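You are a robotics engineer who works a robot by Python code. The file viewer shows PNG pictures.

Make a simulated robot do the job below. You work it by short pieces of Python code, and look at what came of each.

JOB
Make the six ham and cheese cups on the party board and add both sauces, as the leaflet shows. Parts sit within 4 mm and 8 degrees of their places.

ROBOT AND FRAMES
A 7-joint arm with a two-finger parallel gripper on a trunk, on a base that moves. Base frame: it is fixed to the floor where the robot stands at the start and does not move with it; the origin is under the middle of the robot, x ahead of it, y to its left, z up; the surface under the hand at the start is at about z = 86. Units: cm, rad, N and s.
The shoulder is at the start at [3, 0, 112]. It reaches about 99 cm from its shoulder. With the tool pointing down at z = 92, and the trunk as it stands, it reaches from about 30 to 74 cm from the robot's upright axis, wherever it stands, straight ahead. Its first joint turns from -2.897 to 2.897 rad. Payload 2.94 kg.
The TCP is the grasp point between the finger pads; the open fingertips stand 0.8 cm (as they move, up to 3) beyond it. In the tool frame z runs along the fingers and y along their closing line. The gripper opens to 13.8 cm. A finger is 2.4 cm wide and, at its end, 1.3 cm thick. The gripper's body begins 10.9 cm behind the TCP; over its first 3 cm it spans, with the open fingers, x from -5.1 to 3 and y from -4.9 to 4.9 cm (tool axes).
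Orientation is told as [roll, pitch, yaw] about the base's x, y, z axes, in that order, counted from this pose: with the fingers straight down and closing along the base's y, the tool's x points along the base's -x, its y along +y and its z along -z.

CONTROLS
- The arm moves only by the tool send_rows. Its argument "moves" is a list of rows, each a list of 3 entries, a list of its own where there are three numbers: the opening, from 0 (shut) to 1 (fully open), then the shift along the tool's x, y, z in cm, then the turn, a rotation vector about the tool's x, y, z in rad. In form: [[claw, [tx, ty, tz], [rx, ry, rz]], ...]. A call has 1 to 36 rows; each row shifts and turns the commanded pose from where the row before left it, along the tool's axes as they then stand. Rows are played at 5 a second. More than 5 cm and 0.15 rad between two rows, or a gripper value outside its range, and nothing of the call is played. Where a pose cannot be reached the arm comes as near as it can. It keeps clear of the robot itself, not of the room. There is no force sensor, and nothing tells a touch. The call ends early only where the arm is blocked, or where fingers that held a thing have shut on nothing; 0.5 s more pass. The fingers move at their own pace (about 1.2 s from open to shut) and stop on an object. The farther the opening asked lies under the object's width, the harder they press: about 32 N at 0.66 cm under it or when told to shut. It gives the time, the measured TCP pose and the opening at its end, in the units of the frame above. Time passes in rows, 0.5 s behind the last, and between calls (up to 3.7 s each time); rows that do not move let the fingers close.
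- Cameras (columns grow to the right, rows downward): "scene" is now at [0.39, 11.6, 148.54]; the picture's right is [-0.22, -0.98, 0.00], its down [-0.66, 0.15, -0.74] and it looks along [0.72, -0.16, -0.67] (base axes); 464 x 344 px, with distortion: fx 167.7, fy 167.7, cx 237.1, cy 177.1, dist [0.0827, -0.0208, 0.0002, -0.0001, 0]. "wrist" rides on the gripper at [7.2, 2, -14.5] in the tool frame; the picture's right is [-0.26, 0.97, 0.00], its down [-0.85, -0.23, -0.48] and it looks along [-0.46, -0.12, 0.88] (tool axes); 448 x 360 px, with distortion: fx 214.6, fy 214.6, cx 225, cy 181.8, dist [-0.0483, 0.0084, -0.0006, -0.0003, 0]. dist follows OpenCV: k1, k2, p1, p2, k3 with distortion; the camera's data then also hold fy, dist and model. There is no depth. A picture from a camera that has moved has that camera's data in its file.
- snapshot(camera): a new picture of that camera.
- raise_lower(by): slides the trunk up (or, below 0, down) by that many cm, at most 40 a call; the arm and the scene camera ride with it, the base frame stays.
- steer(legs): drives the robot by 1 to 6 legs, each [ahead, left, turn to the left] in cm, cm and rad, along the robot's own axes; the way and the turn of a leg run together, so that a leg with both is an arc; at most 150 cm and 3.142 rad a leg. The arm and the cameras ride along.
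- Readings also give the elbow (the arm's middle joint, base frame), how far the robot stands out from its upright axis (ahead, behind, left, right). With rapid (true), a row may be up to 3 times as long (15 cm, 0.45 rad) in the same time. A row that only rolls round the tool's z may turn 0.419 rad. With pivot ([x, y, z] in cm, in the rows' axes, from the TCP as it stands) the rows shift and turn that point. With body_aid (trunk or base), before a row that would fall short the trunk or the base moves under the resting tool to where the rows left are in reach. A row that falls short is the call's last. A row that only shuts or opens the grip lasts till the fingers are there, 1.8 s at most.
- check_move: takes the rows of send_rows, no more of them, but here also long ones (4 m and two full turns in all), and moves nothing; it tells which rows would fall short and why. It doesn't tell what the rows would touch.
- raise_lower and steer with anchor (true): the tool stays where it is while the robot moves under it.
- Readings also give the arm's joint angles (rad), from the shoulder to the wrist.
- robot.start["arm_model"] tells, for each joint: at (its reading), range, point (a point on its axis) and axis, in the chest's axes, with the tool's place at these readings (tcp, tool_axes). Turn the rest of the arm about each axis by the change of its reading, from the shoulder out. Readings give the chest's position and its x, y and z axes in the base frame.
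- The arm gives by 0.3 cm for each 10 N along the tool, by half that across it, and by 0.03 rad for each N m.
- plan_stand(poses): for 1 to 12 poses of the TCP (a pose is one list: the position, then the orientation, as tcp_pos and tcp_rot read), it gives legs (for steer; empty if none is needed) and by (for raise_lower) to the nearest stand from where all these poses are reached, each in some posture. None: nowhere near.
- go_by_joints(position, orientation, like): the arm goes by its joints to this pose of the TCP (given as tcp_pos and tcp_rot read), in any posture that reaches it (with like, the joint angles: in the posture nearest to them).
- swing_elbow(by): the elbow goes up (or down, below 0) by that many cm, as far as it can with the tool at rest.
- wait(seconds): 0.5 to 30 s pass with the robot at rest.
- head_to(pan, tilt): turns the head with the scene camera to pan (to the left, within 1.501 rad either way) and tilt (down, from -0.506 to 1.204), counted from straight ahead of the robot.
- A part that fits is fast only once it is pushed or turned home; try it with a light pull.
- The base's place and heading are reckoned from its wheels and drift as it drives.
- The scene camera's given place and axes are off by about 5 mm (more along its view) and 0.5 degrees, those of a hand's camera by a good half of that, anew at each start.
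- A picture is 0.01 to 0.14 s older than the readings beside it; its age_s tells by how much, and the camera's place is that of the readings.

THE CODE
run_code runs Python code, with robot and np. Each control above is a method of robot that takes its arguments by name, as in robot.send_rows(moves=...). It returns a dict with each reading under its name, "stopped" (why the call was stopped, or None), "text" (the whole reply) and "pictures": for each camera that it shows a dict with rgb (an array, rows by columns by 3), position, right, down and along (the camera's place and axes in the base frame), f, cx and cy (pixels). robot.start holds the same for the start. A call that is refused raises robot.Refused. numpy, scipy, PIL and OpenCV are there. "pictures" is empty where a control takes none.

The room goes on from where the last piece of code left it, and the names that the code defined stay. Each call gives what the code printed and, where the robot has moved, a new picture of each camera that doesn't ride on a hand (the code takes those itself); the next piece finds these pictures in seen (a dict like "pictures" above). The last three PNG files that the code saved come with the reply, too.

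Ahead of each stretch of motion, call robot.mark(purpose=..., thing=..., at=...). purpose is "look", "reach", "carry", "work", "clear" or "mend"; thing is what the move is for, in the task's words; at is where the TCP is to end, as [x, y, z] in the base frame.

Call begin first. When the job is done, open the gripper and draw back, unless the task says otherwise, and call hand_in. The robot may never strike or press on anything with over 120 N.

Request:
begin()

```text
The code runs in /workdir/runs/start0.
t: 0.0
tcp_pos: [39.44, 17.66, 114.16]
tcp_rot: [0.0, 0.001, 0.001]
gripper_width: 13.79
joint angles: [-0.663, 0.072, -0.222, 1.778, 0.016, 1.293, 0.436]
elbow: [8.45, 3.01, 147.7]
trunk travel left (down, up): [-34.0, 11.4]
robot x, y, heading: [0.08, -0.33, 0.001]
stands out: [44.5, 28.3, 28.3, 28.3]
chest position: [-0.02, -0.04, 112.01]
chest axes: [[1.0, 0.0, 0.0], [0.0, 1.0, 0.0], [0.0, 0.0, 1.0]]
head pan, tilt: [-0.223, 0.737]
at 0 s; pictures: scene
```

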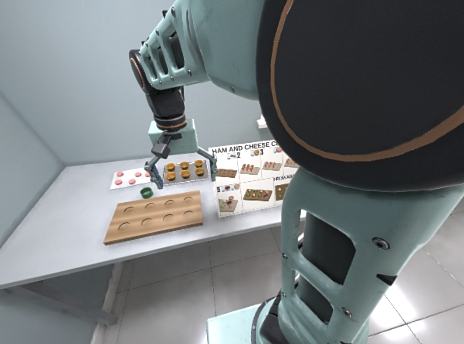

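```python
from PIL import Image
import cv2
print(robot.start.keys())
print(robot.start['arm_model'])
s=robot.snapshot(camera='scene'); w=robot.snapshot(camera='wrist')
print(s['text']); print(w['text'])
print({k:v for k,v in w['pictures']['wrist'].items() if k!='rgb'})
print({k:v for k,v in s['pictures']['scene'].items() if k!='rgb'})
def sv(p,name,k=3,box=None):
    im=Image.fromarray(p['rgb'] if isinstance(p,dict) else p)
    if box: im=im.crop(box)
    im.resize((int(im.width*k),int(im.height*k)),Image.LANCZOS).save(name)
sv(s['pictures']['scene'],'s.png',6,(90,120,320,260))
sv(w['pictures']['wrist'],'w.png',3)
```

```text
dict_keys(['stopped', 'text', 't', 'tcp_pos', 'tcp_rot', 'gripper_width', 'joint angles', 'elbow', 'trunk travel left (down, up)', 'robot x, y, heading', 'stands out', 'chest position', 'chest axes', 'head pan, tilt', 'pictures', 'arm_model'])
{'at': [-0.66253, 0.07156, -0.22148, 1.77814, 0.01658, 1.29364, 0.43703], 'range': [[-2.86234, 2.86234], [-1.46608, 2.05949], [-2.56563, 2.56563], [0.03491, 2.56563], [-2.86234, 2.86234], [-2.00713, 2.00713], [-3.00197, 3.00197]], 'point': [[3.0, 0.0, -14.0], [3.0, 0.0, 0.0], [3.61, 0.48, 10.77], [8.12, 3.04, 35.67], [18.7, 8.05, 35.89], [39.44, 17.74, 29.38], [39.44, 17.74, 22.38]], 'axis': [[0.0, 0.0, -1.0], [-0.6151, 0.7884, 0.0], [0.0564, 0.044, 0.9974], [-0.4273, 0.904, -0.0157], [0.8714, 0.4071, -0.2737], [-0.4232, 0.906, 0.0002], [-0.0001, 0.0001, -1.0]], 'slides': [False, False, False, False, False, False, False], 'tcp': [39.44, 17.74, 2.18], 'tool_axes': [[-1.0, 0.0, 0.0001], [0.0, 1.0, 0.0001], [-0.0001, 0.0001, -1.0]]}
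taken
taken
{'position': array([ 32.29,  19.65, 128.63]), 'right': array([0.2618, 0.9651, 0.0011]), 'down': array([ 0.8486, -0.2308,  0.4762]), 'along': array([ 0.4598, -0.1238, -0.8794]), 'f': 214.6, 'cx': 225.0, 'cy': 181.8, 'fy': 214.6, 'dist': array([-0.0483,  0.0084, -0.0006, -0.0003,  0.    ]), 'model': 'radial', 'age_s': 0.051}
{'position': array([  0.39,  11.6 , 148.54]), 'right': array([-0.2214, -0.9752,  0.    ]), 'down': array([-0.6557,  0.1488, -0.7402]), 'along': array([ 0.7219, -0.1638, -0.6723]), 'f': 167.7, 'cx': 237.1, 'cy': 177.1, 'fy': 167.7, 'dist': array([ 0.0827, -0.0208,  0.0002, -0.0001,  0.    ]), 'model': 'radial', 'age_s': 0.041}
at 0 s; pictures: s.png, w.png
```

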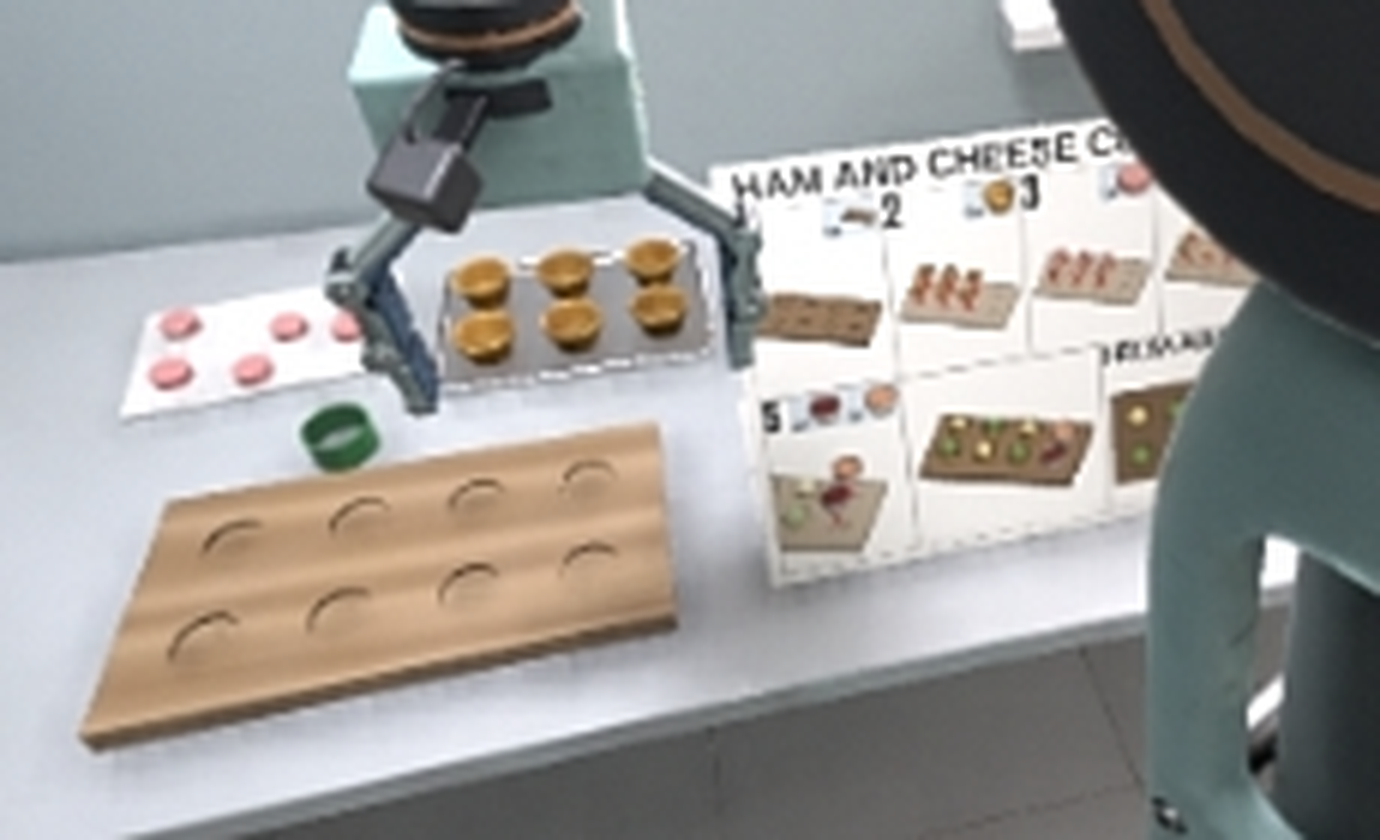

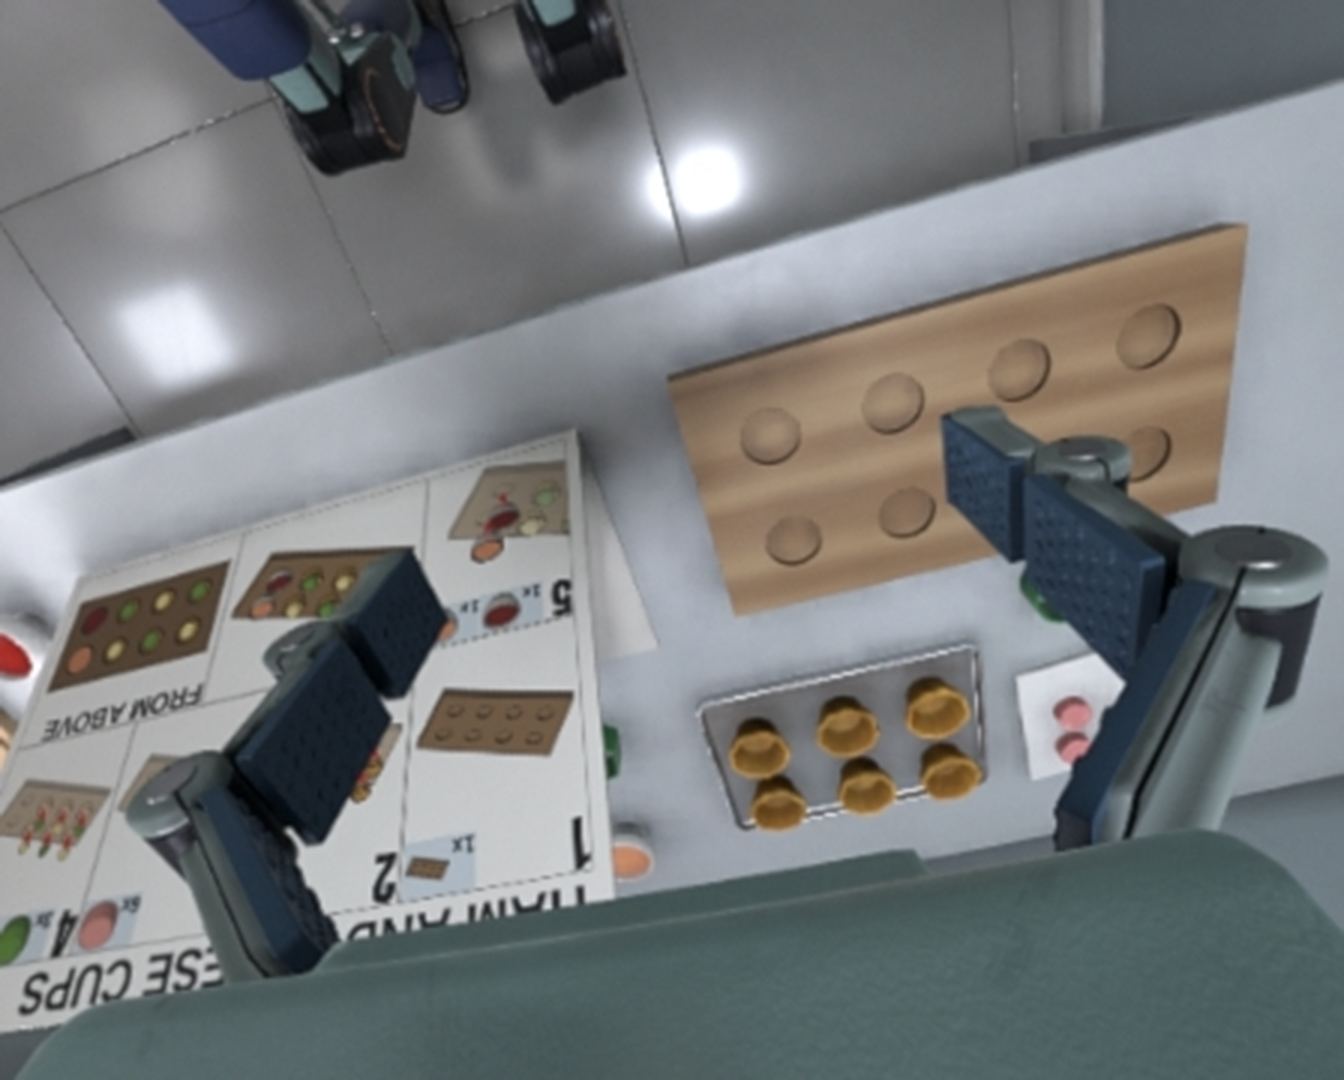

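```python
from scipy.spatial.transform import Rotation as Rot
S0=s['pictures']['scene']; W0=w['pictures']['wrist']
def KD(p): return np.array([[p['f'],0,p['cx']],[0,p.get('fy',p['f']),p['cy']],[0,0,1.]]), np.array(p['dist'],float)
def Rc(p): return np.array([p['right'],p['down'],p['along']],float)
def ray(p,uv):
    K,D=KD(p); uv=np.array(uv,float).reshape(-1,1,2)
    n=cv2.undistortPointsIter(uv,K,D,None,None,(3,50,1e-9)).reshape(-1,2)
    d=np.c_[n,np.ones(len(n))]@Rc(p); return d/np.linalg.norm(d,axis=1)[:,None]
def hit(p,uv,z):
    d=ray(p,uv); o=np.array(p['position']); r=o+d*((z-o[2])/d[:,2])[:,None]; return r[0] if len(r)==1 else r
def proj(p,X):
    K,D=KD(p); X=np.array(X,float).reshape(-1,3); c=(X-p['position'])@Rc(p).T
    x=c[:,0]/c[:,2]; y=c[:,1]/c[:,2]; r2=x*x+y*y; k=1+D[0]*r2+D[1]*r2*r2+D[4]*r2**3
    xd=x*k+2*D[2]*x*y+D[3]*(r2+2*x*x); yd=y*k+D[2]*(r2+2*y*y)+2*D[3]*x*y
    return np.c_[K[0,0]*xd+K[0,2],K[1,1]*yd+K[1,2]]
def tri(obs):
    A=np.zeros((3,3));b=np.zeros(3)
    L=[]
    for p,uv in obs:
        d=ray(p,uv)[0];o=np.array(p['position']);M=np.eye(3)-np.outer(d,d);A+=M;b+=M@o;L.append((M,o))
    X=np.linalg.solve(A,b); return X,[round(float(np.linalg.norm(M@(X-o))),2) for M,o in L]
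def ortho(p,z,xr,yr,k=20,name=None,grid=5):
    xs=np.arange(xr[1],xr[0],-1/k); ys=np.arange(yr[1],yr[0],-1/k)
    X,Y=np.meshgrid(xs,ys,indexing='ij'); P=np.c_[X.ravel(),Y.ravel(),np.full(X.size,z)]
    uv=proj(p,P).astype(np.float32); c=(P-p['position'])@Rc(p).T
    bad=(c[:,2]<=0)|((c[:,0]**2+c[:,1]**2)>3.3*c[:,2]**2); uv[bad]=-50
    im=cv2.remap(p['rgb'],uv[:,0].reshape(X.shape),uv[:,1].reshape(X.shape),cv2.INTER_CUBIC)
    if name:
        o=im.copy()
        if grid:
            for x in range(int(np.ceil(xr[0]/grid))*grid,int(xr[1])+1,grid):
                r=int((xr[1]-x)*k); cv2.putText(o,str(x),(2,r+4),0,0.5,(255,0,0),1)
                for y in range(int(np.ceil(yr[0]/grid))*grid,int(yr[1])+1,grid):
                    cc=int((yr[1]-y)*k); cv2.drawMarker(o,(cc,r),(255,0,0),0,5,1)
            for y in range(int(np.ceil(yr[0]/grid))*grid,int(yr[1])+1,grid):
                cv2.putText(o,str(y),(int((yr[1]-y)*k)-8,14),0,0.5,(255,0,0),1)
        Image.fromarray(o).save(name)
    return im
np.set_printoptions(precision=2,suppress=True,linewidth=150)
def sc(u,v): return (90+(u+.5)/6-.5,120+(v+.5)/6-.5)
def wc(u,v): return ((u+.5)/3-.5,(v+.5)/3-.5)
for n,a,b in [('board far right',(657,424),(737,615)),('board near right',(677,612),(668,380)),('board far left',(167,500),(1216,502)),('board near left',(82,737),(1247,230)),
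 ('leaf BL',(775,586),(577,430)),('cup nl',(485,330),(938,712)),('cup nr',(659,303),(760,753)),('cup fr',(654,255),(778,808)),('rec nr',(590,565),(770,435)),('rec nl',(205,640),(1148,336))]:
    print(n,*tri([(S0,sc(*a)),(W0,wc(*b))]))
sv(np.ascontiguousarray(W0['rgb'][::-1,::-1]),'w.png',6,(228,0,448,230))
ortho(S0,86,(15,95),(-30,80),12,'o.png')
```

```text
board far right [60.34 17.05 87.99] [0.23, 0.23]
board near right [41.75 16.71 88.35] [0.12, 0.12]
board far left [60.41 52.43 87.93] [0.2, 0.2]
board near left [42.13 52.43 87.37] [0.07, 0.07]
leaf BL [43.81  9.76 86.31] [0.24, 0.24]
cup nl [71.28 30.3  91.28] [0.09, 0.09]
cup nr [72.35 15.93 90.77] [0.02, 0.02]
cup fr [79.95 16.03 90.39] [0.09, 0.09]
rec nr [46.79 22.26 88.7 ] [0.23, 0.23]
rec nl [46.87 46.52 88.19] [0.24, 0.24]
at 0 s; pictures: w.png, o.png
```

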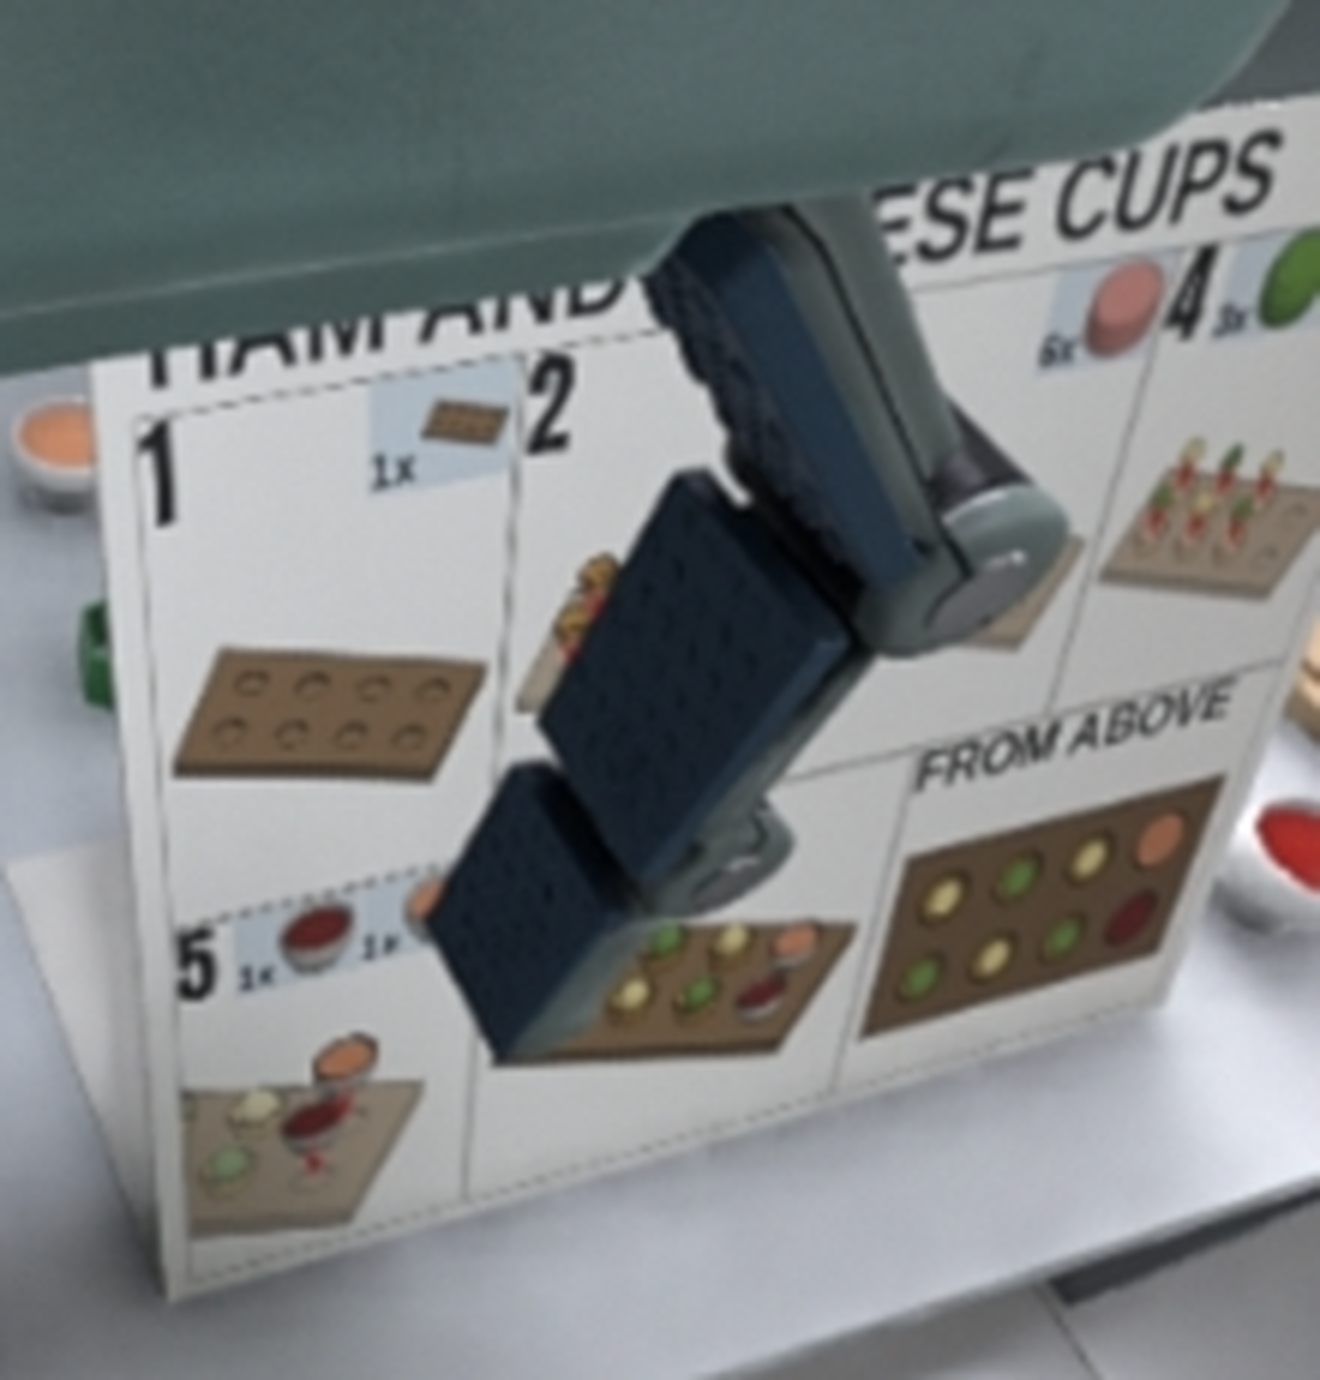

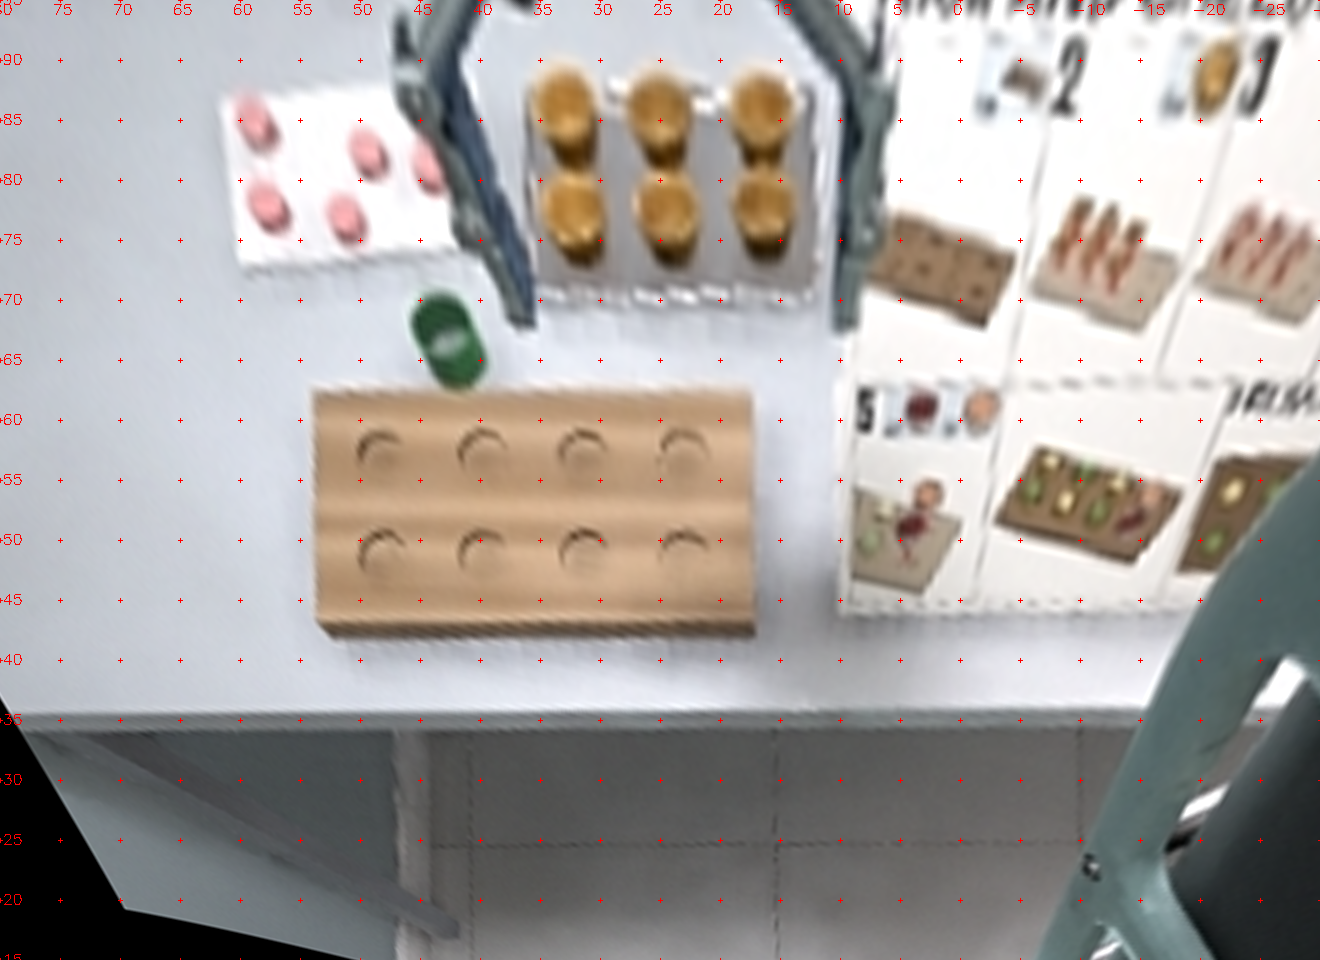

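```python
for z in (98,95,92,88): print(z,hit(S0,[(207,318),(260,305)],z))
print('floor wheels',hit(W0,[wc(325,172),wc(405,160),wc(555,100),wc(620,75)],8))
for z in (90,80,70,60,40): print('blue',z,hit(W0,[wc(245,78),wc(305,55),wc(165,0)],z))
print('legs',hit(S0,[(108,324),(118,318)],0))
print('edge',hit(W0,[wc(1344,85),wc(690,267),wc(135,440)],86))
print('red',hit(W0,wc(5,655),89),'orange',hit(W0,wc(630,858),89),'wood',hit(W0,wc(5,735),87))
print('leaf top left',tri([(S0,sc(710,168)),(W0,wc(612,900))]), hit(W0,[wc(657,648),wc(80,577)],86))
P=[[72,16,91,0,0,0],[80,16,91,0,0,0],[80,30,91,0,0,0],[83,57,89,0,0,0],[47,46.5,93,0,0,0],[47,38.5,93,0,0,0],[47,30.4,93,0,0,0],[47,38.5,102,0,0,0],[83,57,100,0,0,0]]
print(robot.plan_stand(poses=P)['text'])
sv(S0,'s.png',3)
```

```text
98 [[ 9.71 16.5  98.  ]
 [ 9.2   4.   98.  ]]
95 [[10.26 16.79 95.  ]
 [ 9.73  3.55 95.  ]]
92 [[10.82 17.08 92.  ]
 [10.25  3.09 92.  ]]
88 [[11.56 17.47 88.  ]
 [10.95  2.49 88.  ]]
floor wheels [[ 12.19 -34.91   8.  ]
 [ 14.35 -21.29   8.  ]
 [ 13.24   5.22   8.  ]
 [ 12.81  16.08   8.  ]]
blue 90 [[20.91  0.29 90.  ]
 [20.93  3.72 90.  ]
 [16.97 -1.79 90.  ]]
blue 80 [[17.96 -4.72 80.  ]
 [17.99 -0.41 80.  ]
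 [13.   -7.34 80.  ]]
blue 70 [[ 15.02  -9.74  70.  ]
 [ 15.05  -4.53  70.  ]
 [  9.03 -12.89  70.  ]]
blue 60 [[ 12.07 -14.75  60.  ]
 [ 12.11  -8.66  60.  ]
 [  5.06 -18.44  60.  ]]
blue 40 [[  6.18 -24.77  40.  ]
 [  6.22 -16.91  40.  ]
 [ -2.87 -29.54  40.  ]]
legs [[40.39 88.28  0.  ]
 [42.06 83.    0.  ]]
edge [[ 35.83  58.04  86.  ]
 [ 35.98  19.59  86.  ]
 [ 36.2  -21.23  86.  ]]
red [ 48.45 -41.03  89.  ] orange [84.83  0.85 89.  ] wood [ 56.98 -51.36  87.  ]
leaf top left (array([ 56.56,  10.33, 112.96]), [0.64, 0.64]) [[ 63.36   9.64  86.  ]
 [ 44.76 -33.24  86.  ]]
legs: [[22.5, 37.5, 0.0]]
by: -10.0
at 0 s; pictures: scene, s.png
```

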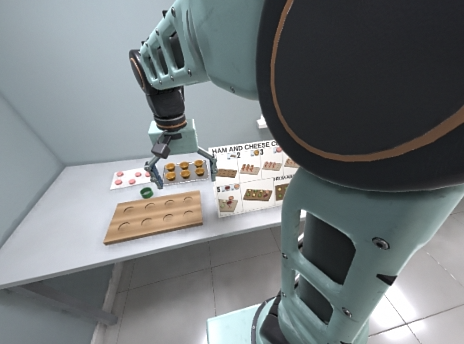

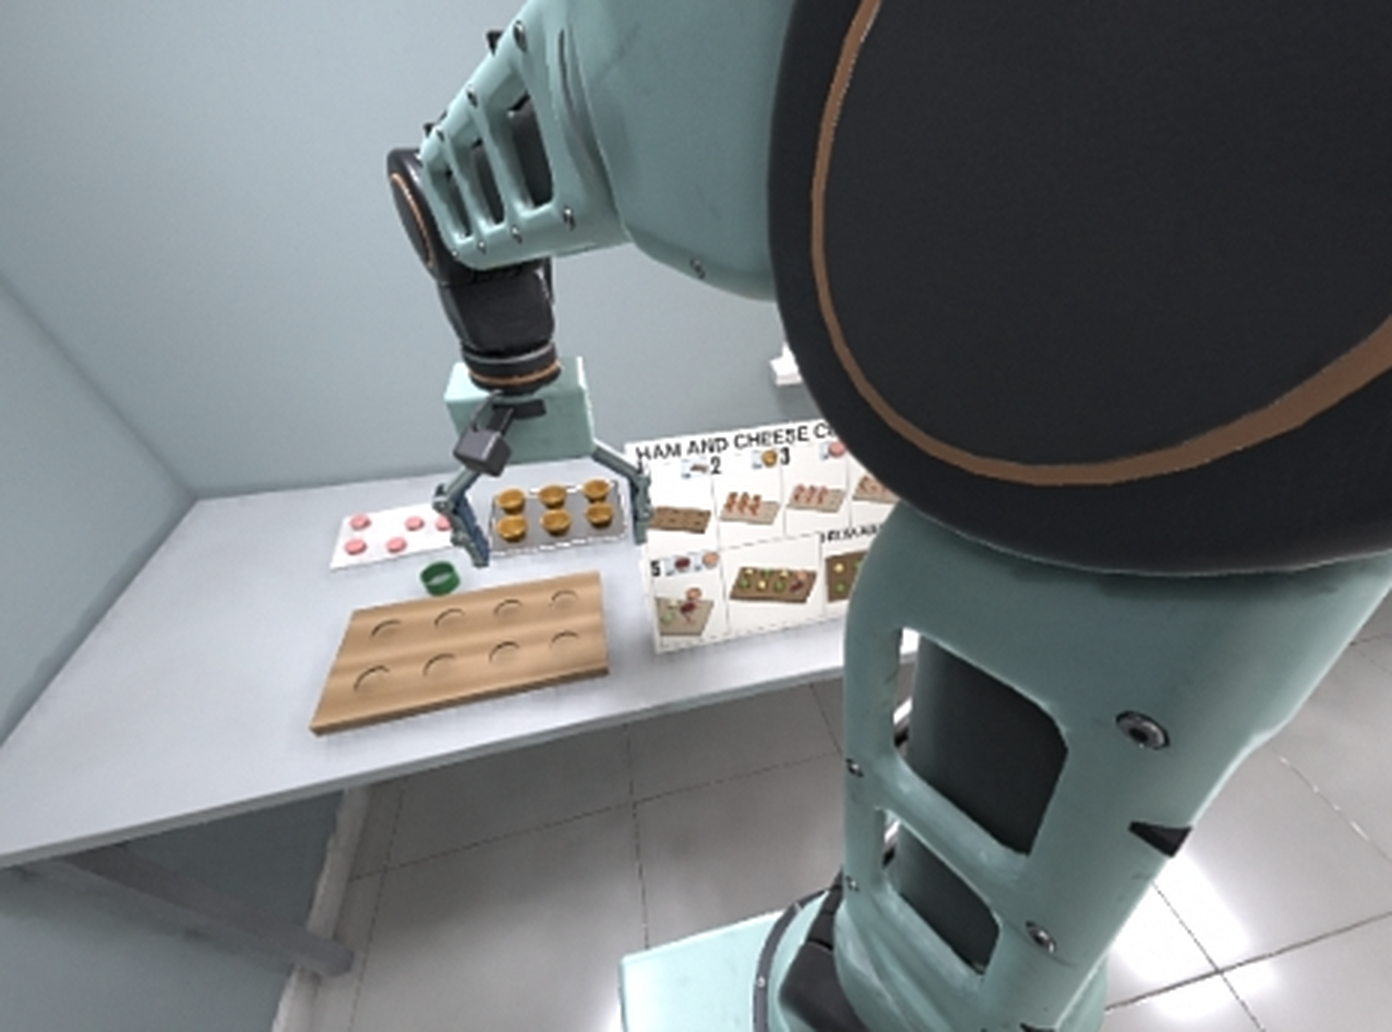

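```python
from scipy.spatial.transform import Slerp
R0=np.diag([-1.,1,-1])
def RT(rpy): return Rot.from_euler('xyz',rpy).as_matrix()@R0
ST=dict(robot.start); CL=[1.0]; PICS=[]
def upd(r):
    global ST
    ST=r
    print('t',r['t'],'tcp',r['tcp_pos'],r['tcp_rot'],'w',r['gripper_width'],'stopped',r['stopped'])
    return r
def snap(name=None,k=3):
    p=robot.snapshot(camera='wrist')['pictures']['wrist']
    p['tcp']=np.array(ST['tcp_pos'],float); p['rot']=np.array(ST['tcp_rot'],float); p['w']=ST['gripper_width']
    PICS.append(p); print('pic',len(PICS)-1)
    if name: sv(p,name,k)
    return p
W0['tcp']=np.array(ST['tcp_pos']);W0['rot']=np.array(ST['tcp_rot']);W0['w']=13.79;PICS.append(W0)
def plan(wps,vmax=4.6,acc=1.3,vend=0.5,vstart=0.8,blend=4.0,p0=None,r0=None,rmax=0.135):
    """wps: list of (pos, rpy or None, opening cm or None); returns rows along a rounded, eased path"""
    P=[np.array(ST['tcp_pos'] if p0 is None else p0,float)]; E=[np.array(ST['tcp_rot'] if r0 is None else r0,float)]; C=[CL[0]]
    for p,e,c in wps:
        P.append(np.array(p,float)); E.append(E[-1] if e is None else np.array(e,float)); C.append(C[-1] if c is None else c/13.8)
    Q=np.c_[np.array(P),np.array(E),np.array(C)]
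    pts=[Q[0]]
    def line(a,b):
        for t in np.linspace(0,1,120)[1:]: pts.append(a+(b-a)*t)
    for i in range(1,len(Q)-1):
        l0=np.linalg.norm(Q[i,:3]-Q[i-1,:3])+1e-6; l1=np.linalg.norm(Q[i+1,:3]-Q[i,:3])+1e-6
        a=Q[i]+(Q[i-1]-Q[i])*min(blend/l0,0.45); b=Q[i]+(Q[i+1]-Q[i])*min(blend/l1,0.45)
        line(pts[-1],a)
        for t in np.linspace(0,1,60)[1:]: pts.append((1-t)**2*a+2*t*(1-t)*Q[i]+t*t*b)
    line(pts[-1],Q[-1]); pts=np.array(pts)
    Rs=Rot.from_euler('xyz',pts[:,3:6])
    ds=np.maximum(np.linalg.norm(np.diff(pts[:,:3],axis=0),axis=1),(Rs[:-1].inv()*Rs[1:]).magnitude()*vmax/rmax)+1e-9
    s=np.r_[0,np.cumsum(ds)]; L=s[-1]; sm=(s[1:]+s[:-1])/2
    v=np.minimum(vmax,np.minimum(np.sqrt(vstart**2+2*acc*sm),np.sqrt(vend**2+2*acc*0.6*(L-sm))))
    T=np.r_[0,np.cumsum(ds/v)]; n=max(1,int(np.ceil(T[-1])))
    tt=np.linspace(0,T[-1],n+1); q=np.array([np.interp(tt,T,pts[:,j]) for j in range(7)]).T
    rows=[]
    for a,b in zip(q[:-1],q[1:]):
        Ra=RT(a[3:6]);Rb=RT(b[3:6])
        rows.append([float(np.clip(b[6],0,1)),(Ra.T@(b[:3]-a[:3])).tolist(),Rot.from_matrix(Ra.T@Rb).as_rotvec().tolist()])
    return rows
def go(wps,check=True,**kw):
    rows=plan(wps,**kw); assert len(rows)<=36,len(rows)
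    r=robot.send_rows(moves=rows); CL[0]=rows[-1][0]; return upd(r)
wp=[([38,-17,120],[0,0,0],None)]
c=robot.check_move(moves=plan(wp)); print(c)
robot.mark(purpose='reach',thing='pastry cup (passing the leaflet)',at=[38,-17,120])
r=go(wp); print(r['text'])
p=snap(); sv(np.ascontiguousarray(p['rgb'][::-1,::-1]),'w.png',3.5)
```

```text
{'stopped': None, 'text': 'every row is in reach', 'every row is in reach': '', 'pictures': {}}
t 2.9 tcp [37.9, -17.05, 120.06] [0.002, 0.001, 0.001] w 13.79 stopped None
t: 2.9
tcp_pos: [37.9, -17.05, 120.06]
tcp_rot: [0.002, 0.001, 0.001]
gripper_width: 13.79
joint angles: [-0.201, 0.01, -0.661, 1.679, 0.009, 1.454, -0.463]
elbow: [6.71, -1.56, 147.95]
joints allow a turn about the tool's z of: [3.316, -2.443]
trunk travel left (down, up): [-34.0, 11.4]
robot x, y, heading: [0.08, -0.33, 0.001]
stands out: [43.0, 28.3, 28.3, 28.3]
chest position: [-0.02, -0.05, 112.01]
chest axes: [[1.0, 0.0, 0.0], [0.0, 1.0, 0.0001], [0.0, -0.0001, 1.0]]
head pan, tilt: [-0.223, 0.737]
pic 1
at 3 s; pictures: scene, w.png
```

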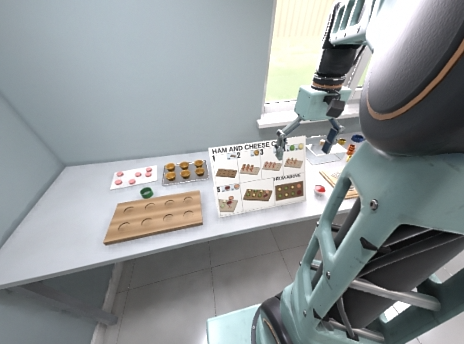

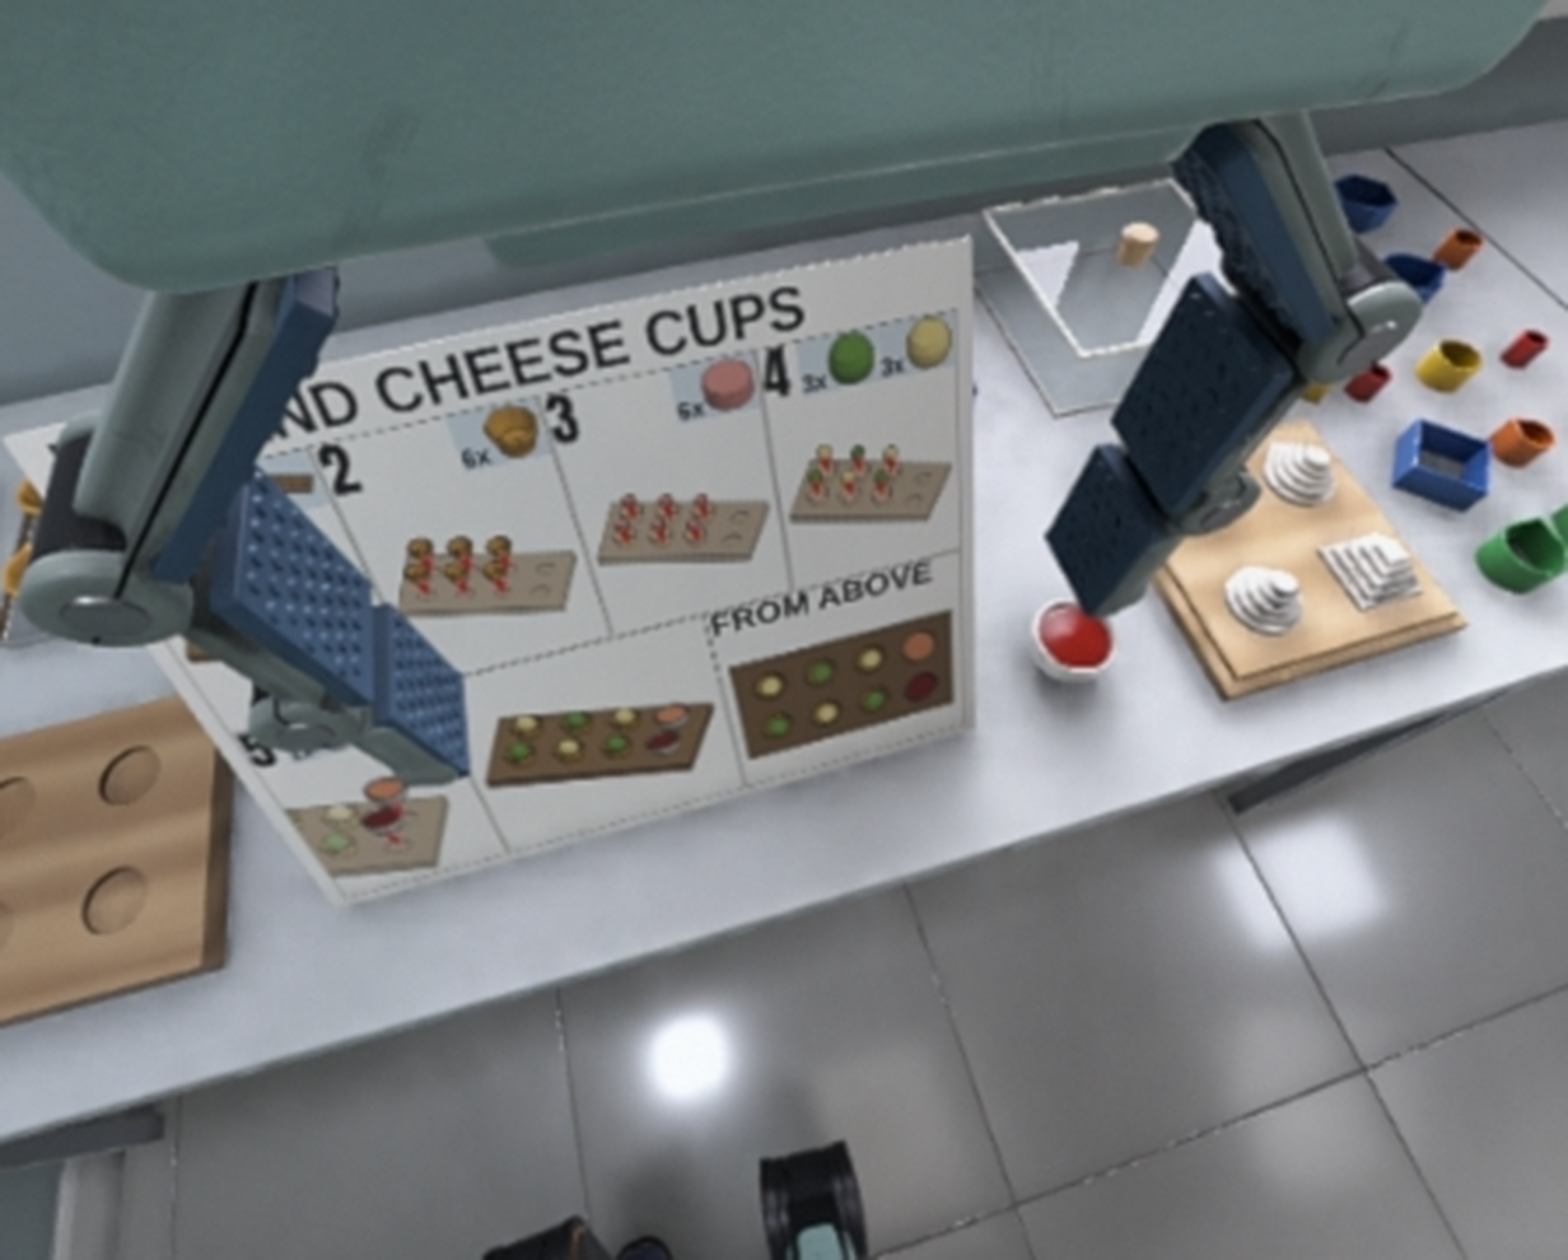

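```python
S1=seen['scene']; W1=PICS[1]
def wf(u,v,k=3.5): return (447-((u+.5)/k-.5),359-((v+.5)/k-.5))
BL,e=tri([(W0,wc(577,430)),(W1,wf(338,907))]);print(BL,e)
BR,e=tri([(W0,wc(80,577)),(W1,wf(972,735))]);print(BR,e)
TL,e=tri([(S0,sc(710,168)),(W1,wf(3,438))]);print(TL,e)
TR,e=tri([(S1,(305.5,136.5)),(W1,wf(971,237))]);print(TR,e)
print('rec',tri([(W0,wc(770,435)),(W1,wf(114,901))]),tri([(W0,wc(793,540)),(W1,wf(129,775))]))
print('board c',tri([(W0,wc(668,380)),(W1,wf(203,970))]))
TR=TL+BR-BL
def rect(p,k=32):
    w_=np.linalg.norm(BR-BL);h=np.linalg.norm(TL-BL)
    a,b=np.meshgrid(np.linspace(-.02,1.02,int(w_*k)),np.linspace(1.02,-.02,int(h*k)))
    P=BL+a.reshape(-1,1)*(BR-BL)+b.reshape(-1,1)*(TL-BL); uv=proj(p,P).astype(np.float32)
    return cv2.remap(p['rgb'],uv[:,0].reshape(a.shape),uv[:,1].reshape(a.shape),cv2.INTER_LANCZOS4)
Image.fromarray(rect(W1)).save('l1.png');Image.fromarray(rect(W0)).save('l0.png')
sv(S1,'s.png',5,(95,120,385,260))
```

```text
[43.79  9.58 86.43] [0.11, 0.11]
[ 44.14 -31.94  86.97] [0.32, 0.32]
[ 58.86  10.2  112.32] [0.03, 0.03]
[ 61.81 -33.94 110.35] [0.43, 0.43]
rec (array([46.93, 22.05, 88.39]), [0.04, 0.04]) (array([54.96, 22.11, 88.44]), [0.02, 0.02])
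board c (array([41.74, 16.58, 88.05]), [0.12, 0.12])
at 3 s; pictures: l1.png, l0.png, s.png
```

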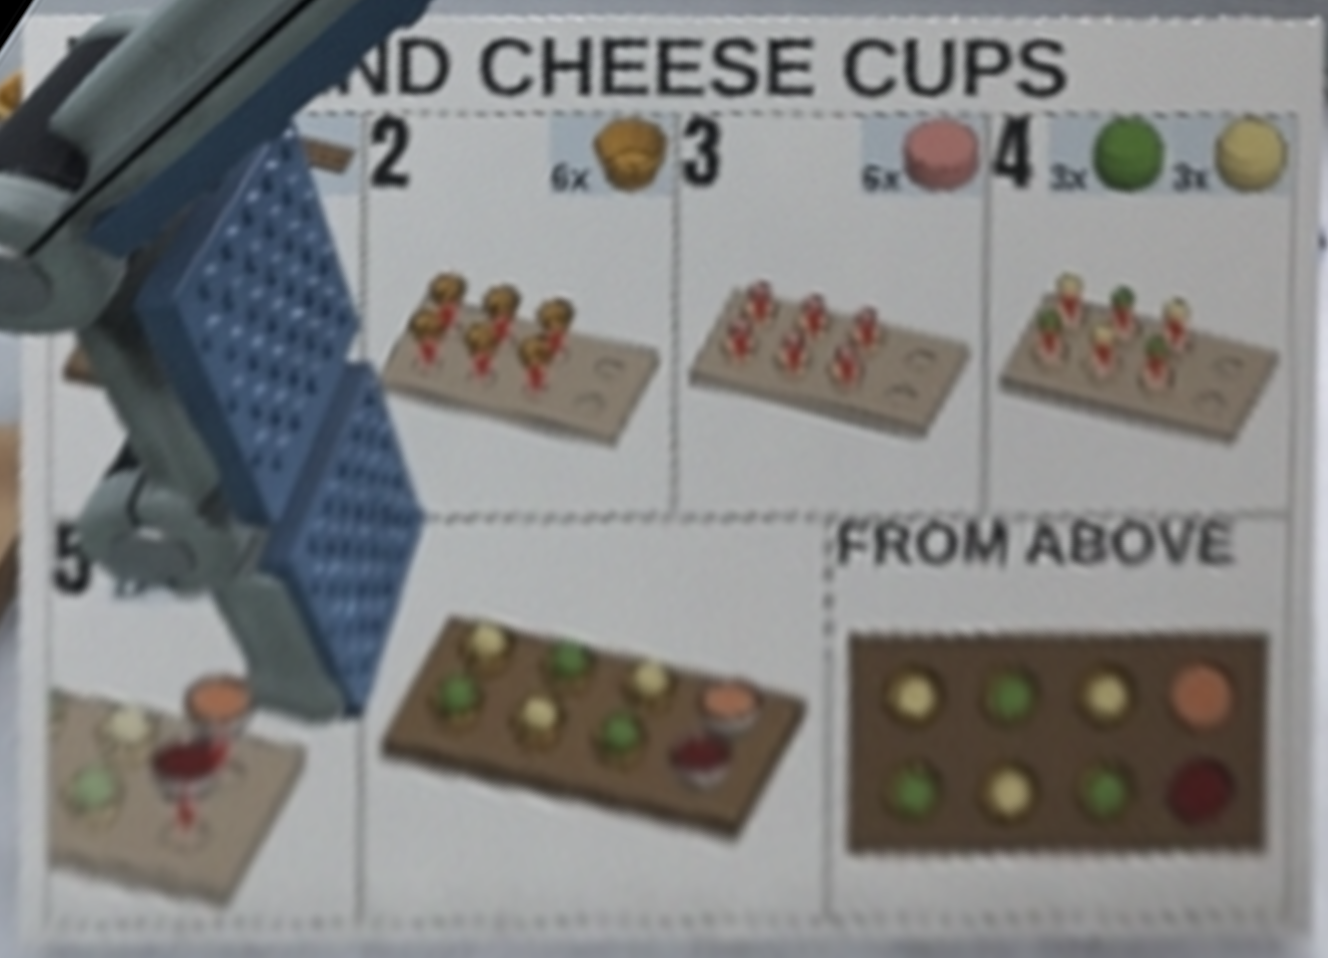

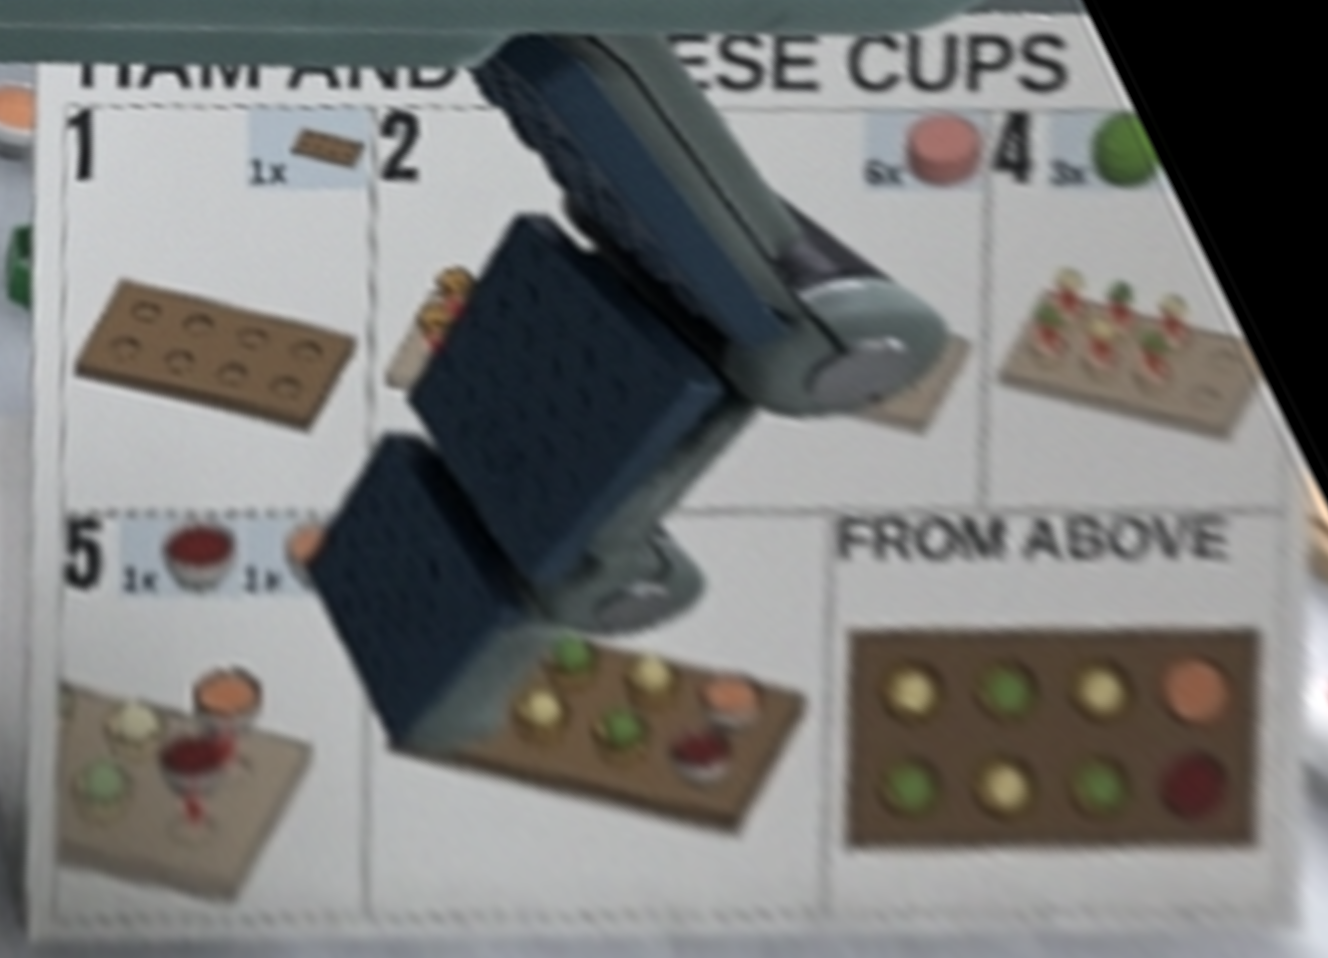

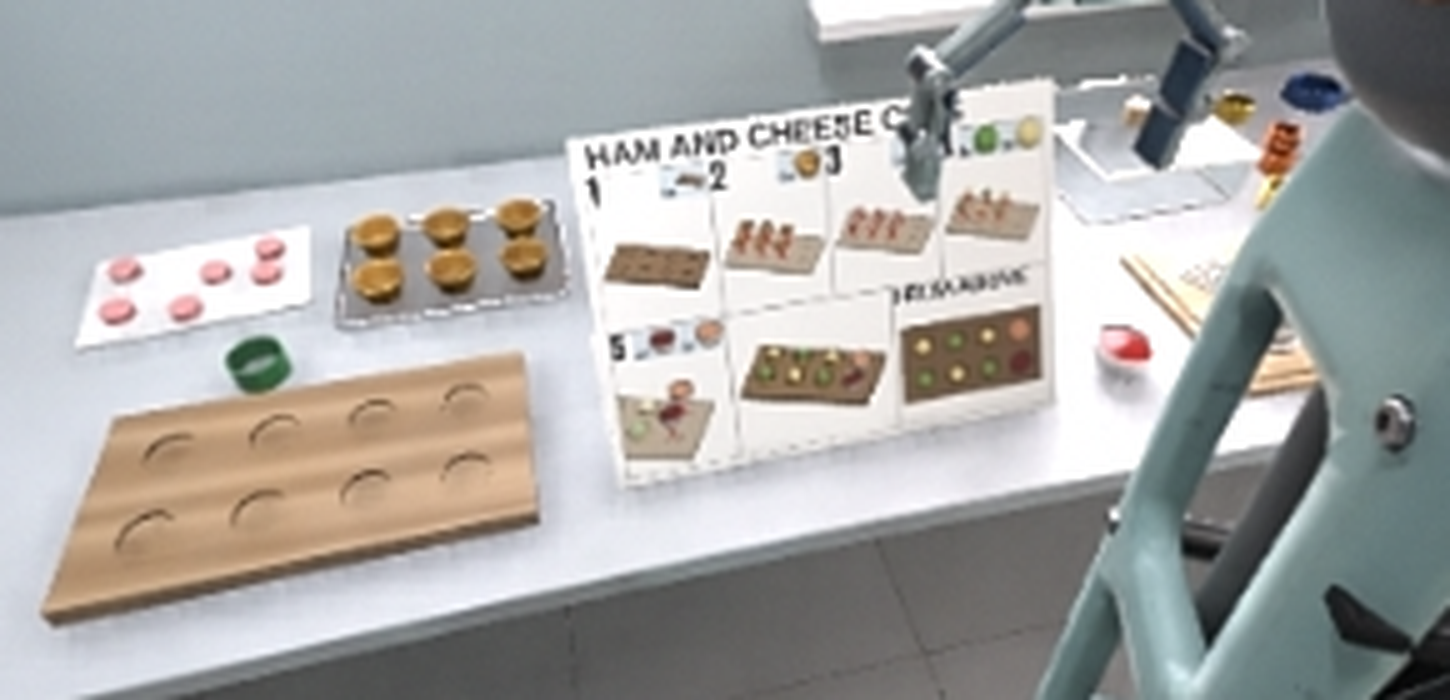

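```python
robot.mark(purpose='reach',thing='pastry cup',at=[54.4,21,120])
r=upd(robot.steer(legs=[[16.5,38,0]])); print(r['text'])
def flip(p): return np.ascontiguousarray(p['rgb'][::-1,::-1])
p=snap(); sv(flip(p),'w.png',3.5)
```

```text
t 6.8 tcp [53.76, 19.92, 120.06] [0.0, 0.001, -0.001] w 13.79 stopped None
t: 6.8
tcp_pos: [53.76, 19.92, 120.06]
tcp_rot: [0.0, 0.001, -0.001]
gripper_width: 13.79
joint angles: [-0.202, 0.01, -0.66, 1.681, 0.005, 1.454, -0.459]
elbow: [22.48, 35.61, 148.15]
trunk travel left (down, up): [-34.0, 11.4]
robot x, y, heading: [15.83, 37.31, -0.004]
stands out: [43.0, 28.3, 28.3, 28.3]
chest position: [15.88, 37.05, 111.94]
chest axes: [[1.0, -0.002, 0.0002], [0.002, 1.0, 0.0001], [-0.0002, -0.0001, 1.0]]
head pan, tilt: [-0.223, 0.737]
pic 2
at 7 s; pictures: scene, w.png
```

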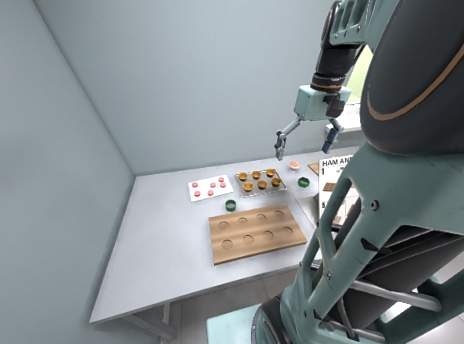

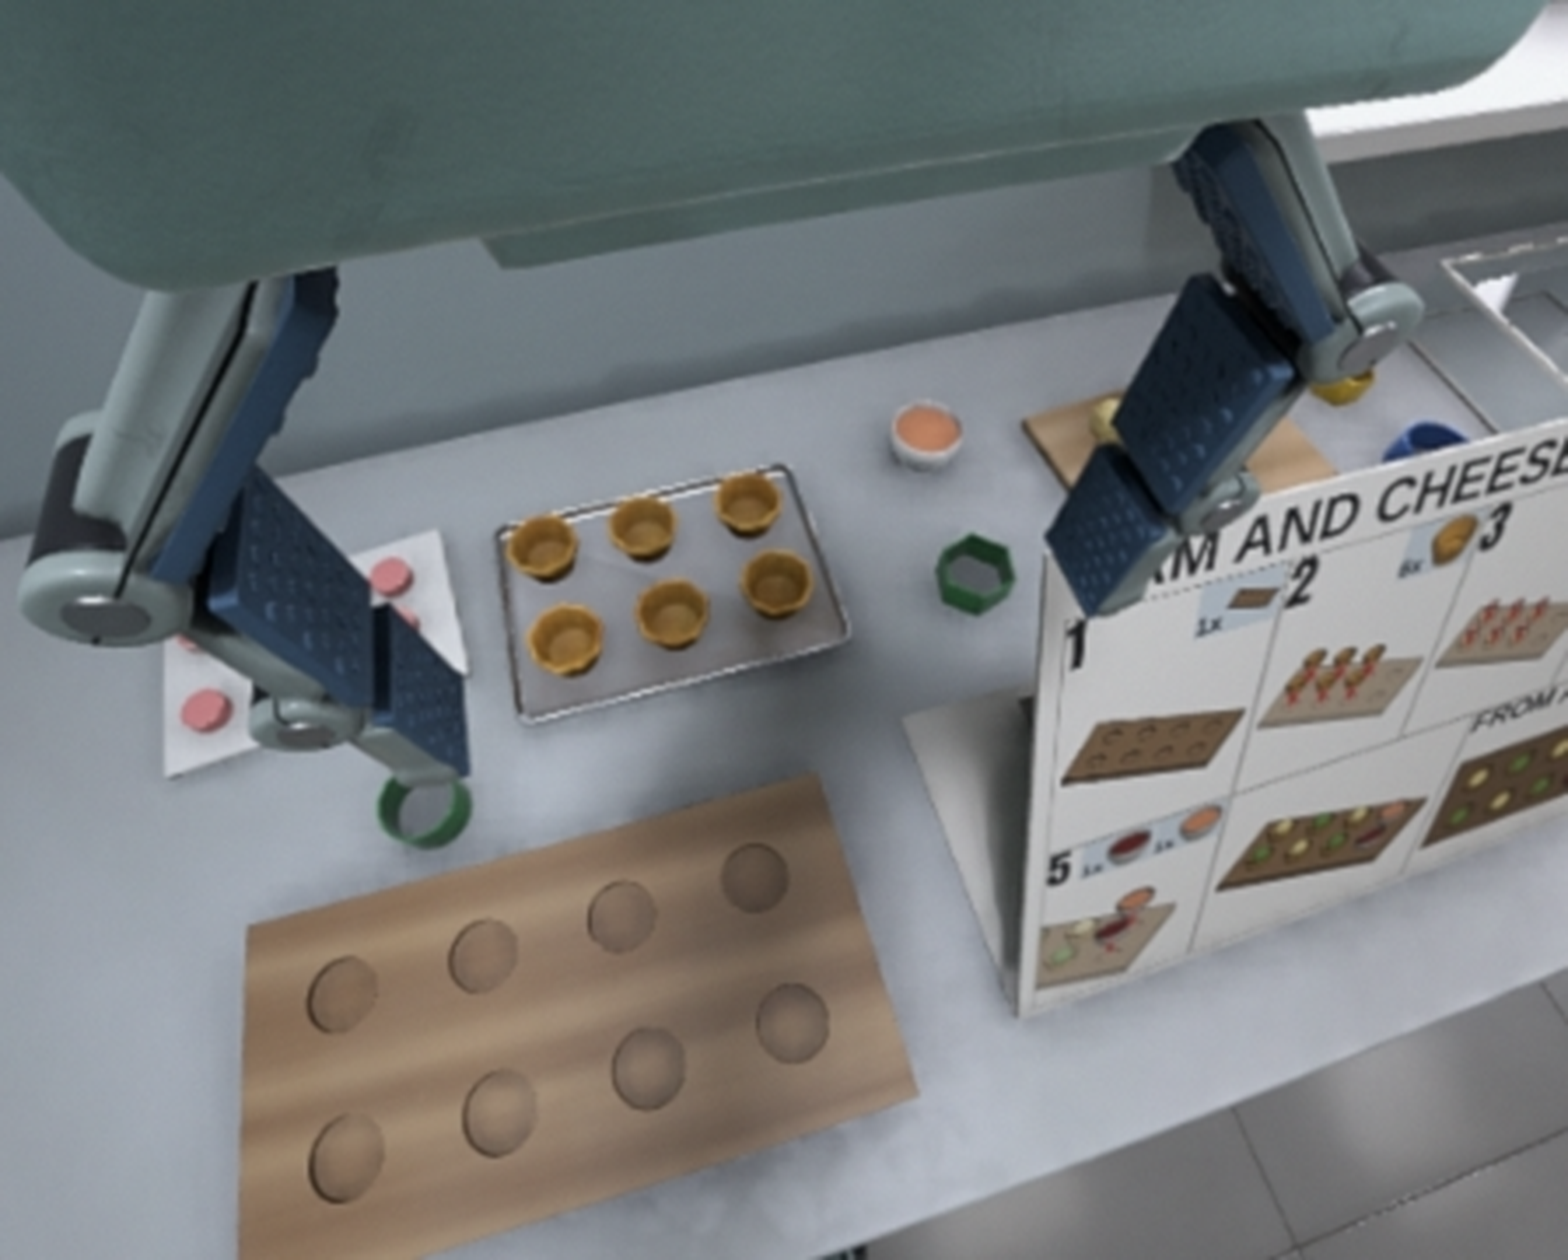

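```python
S2=seen['scene']; W2=PICS[2]
ortho(W2,88.0,(39,63),(12,55),32,'a.png')
ortho(W2,89.8,(66,86),(9,36),48,'b.png')
sv(S2,'s.png',8,(180,150,340,270))
```

```text
at 7 s; pictures: a.png, b.png, s.png
```

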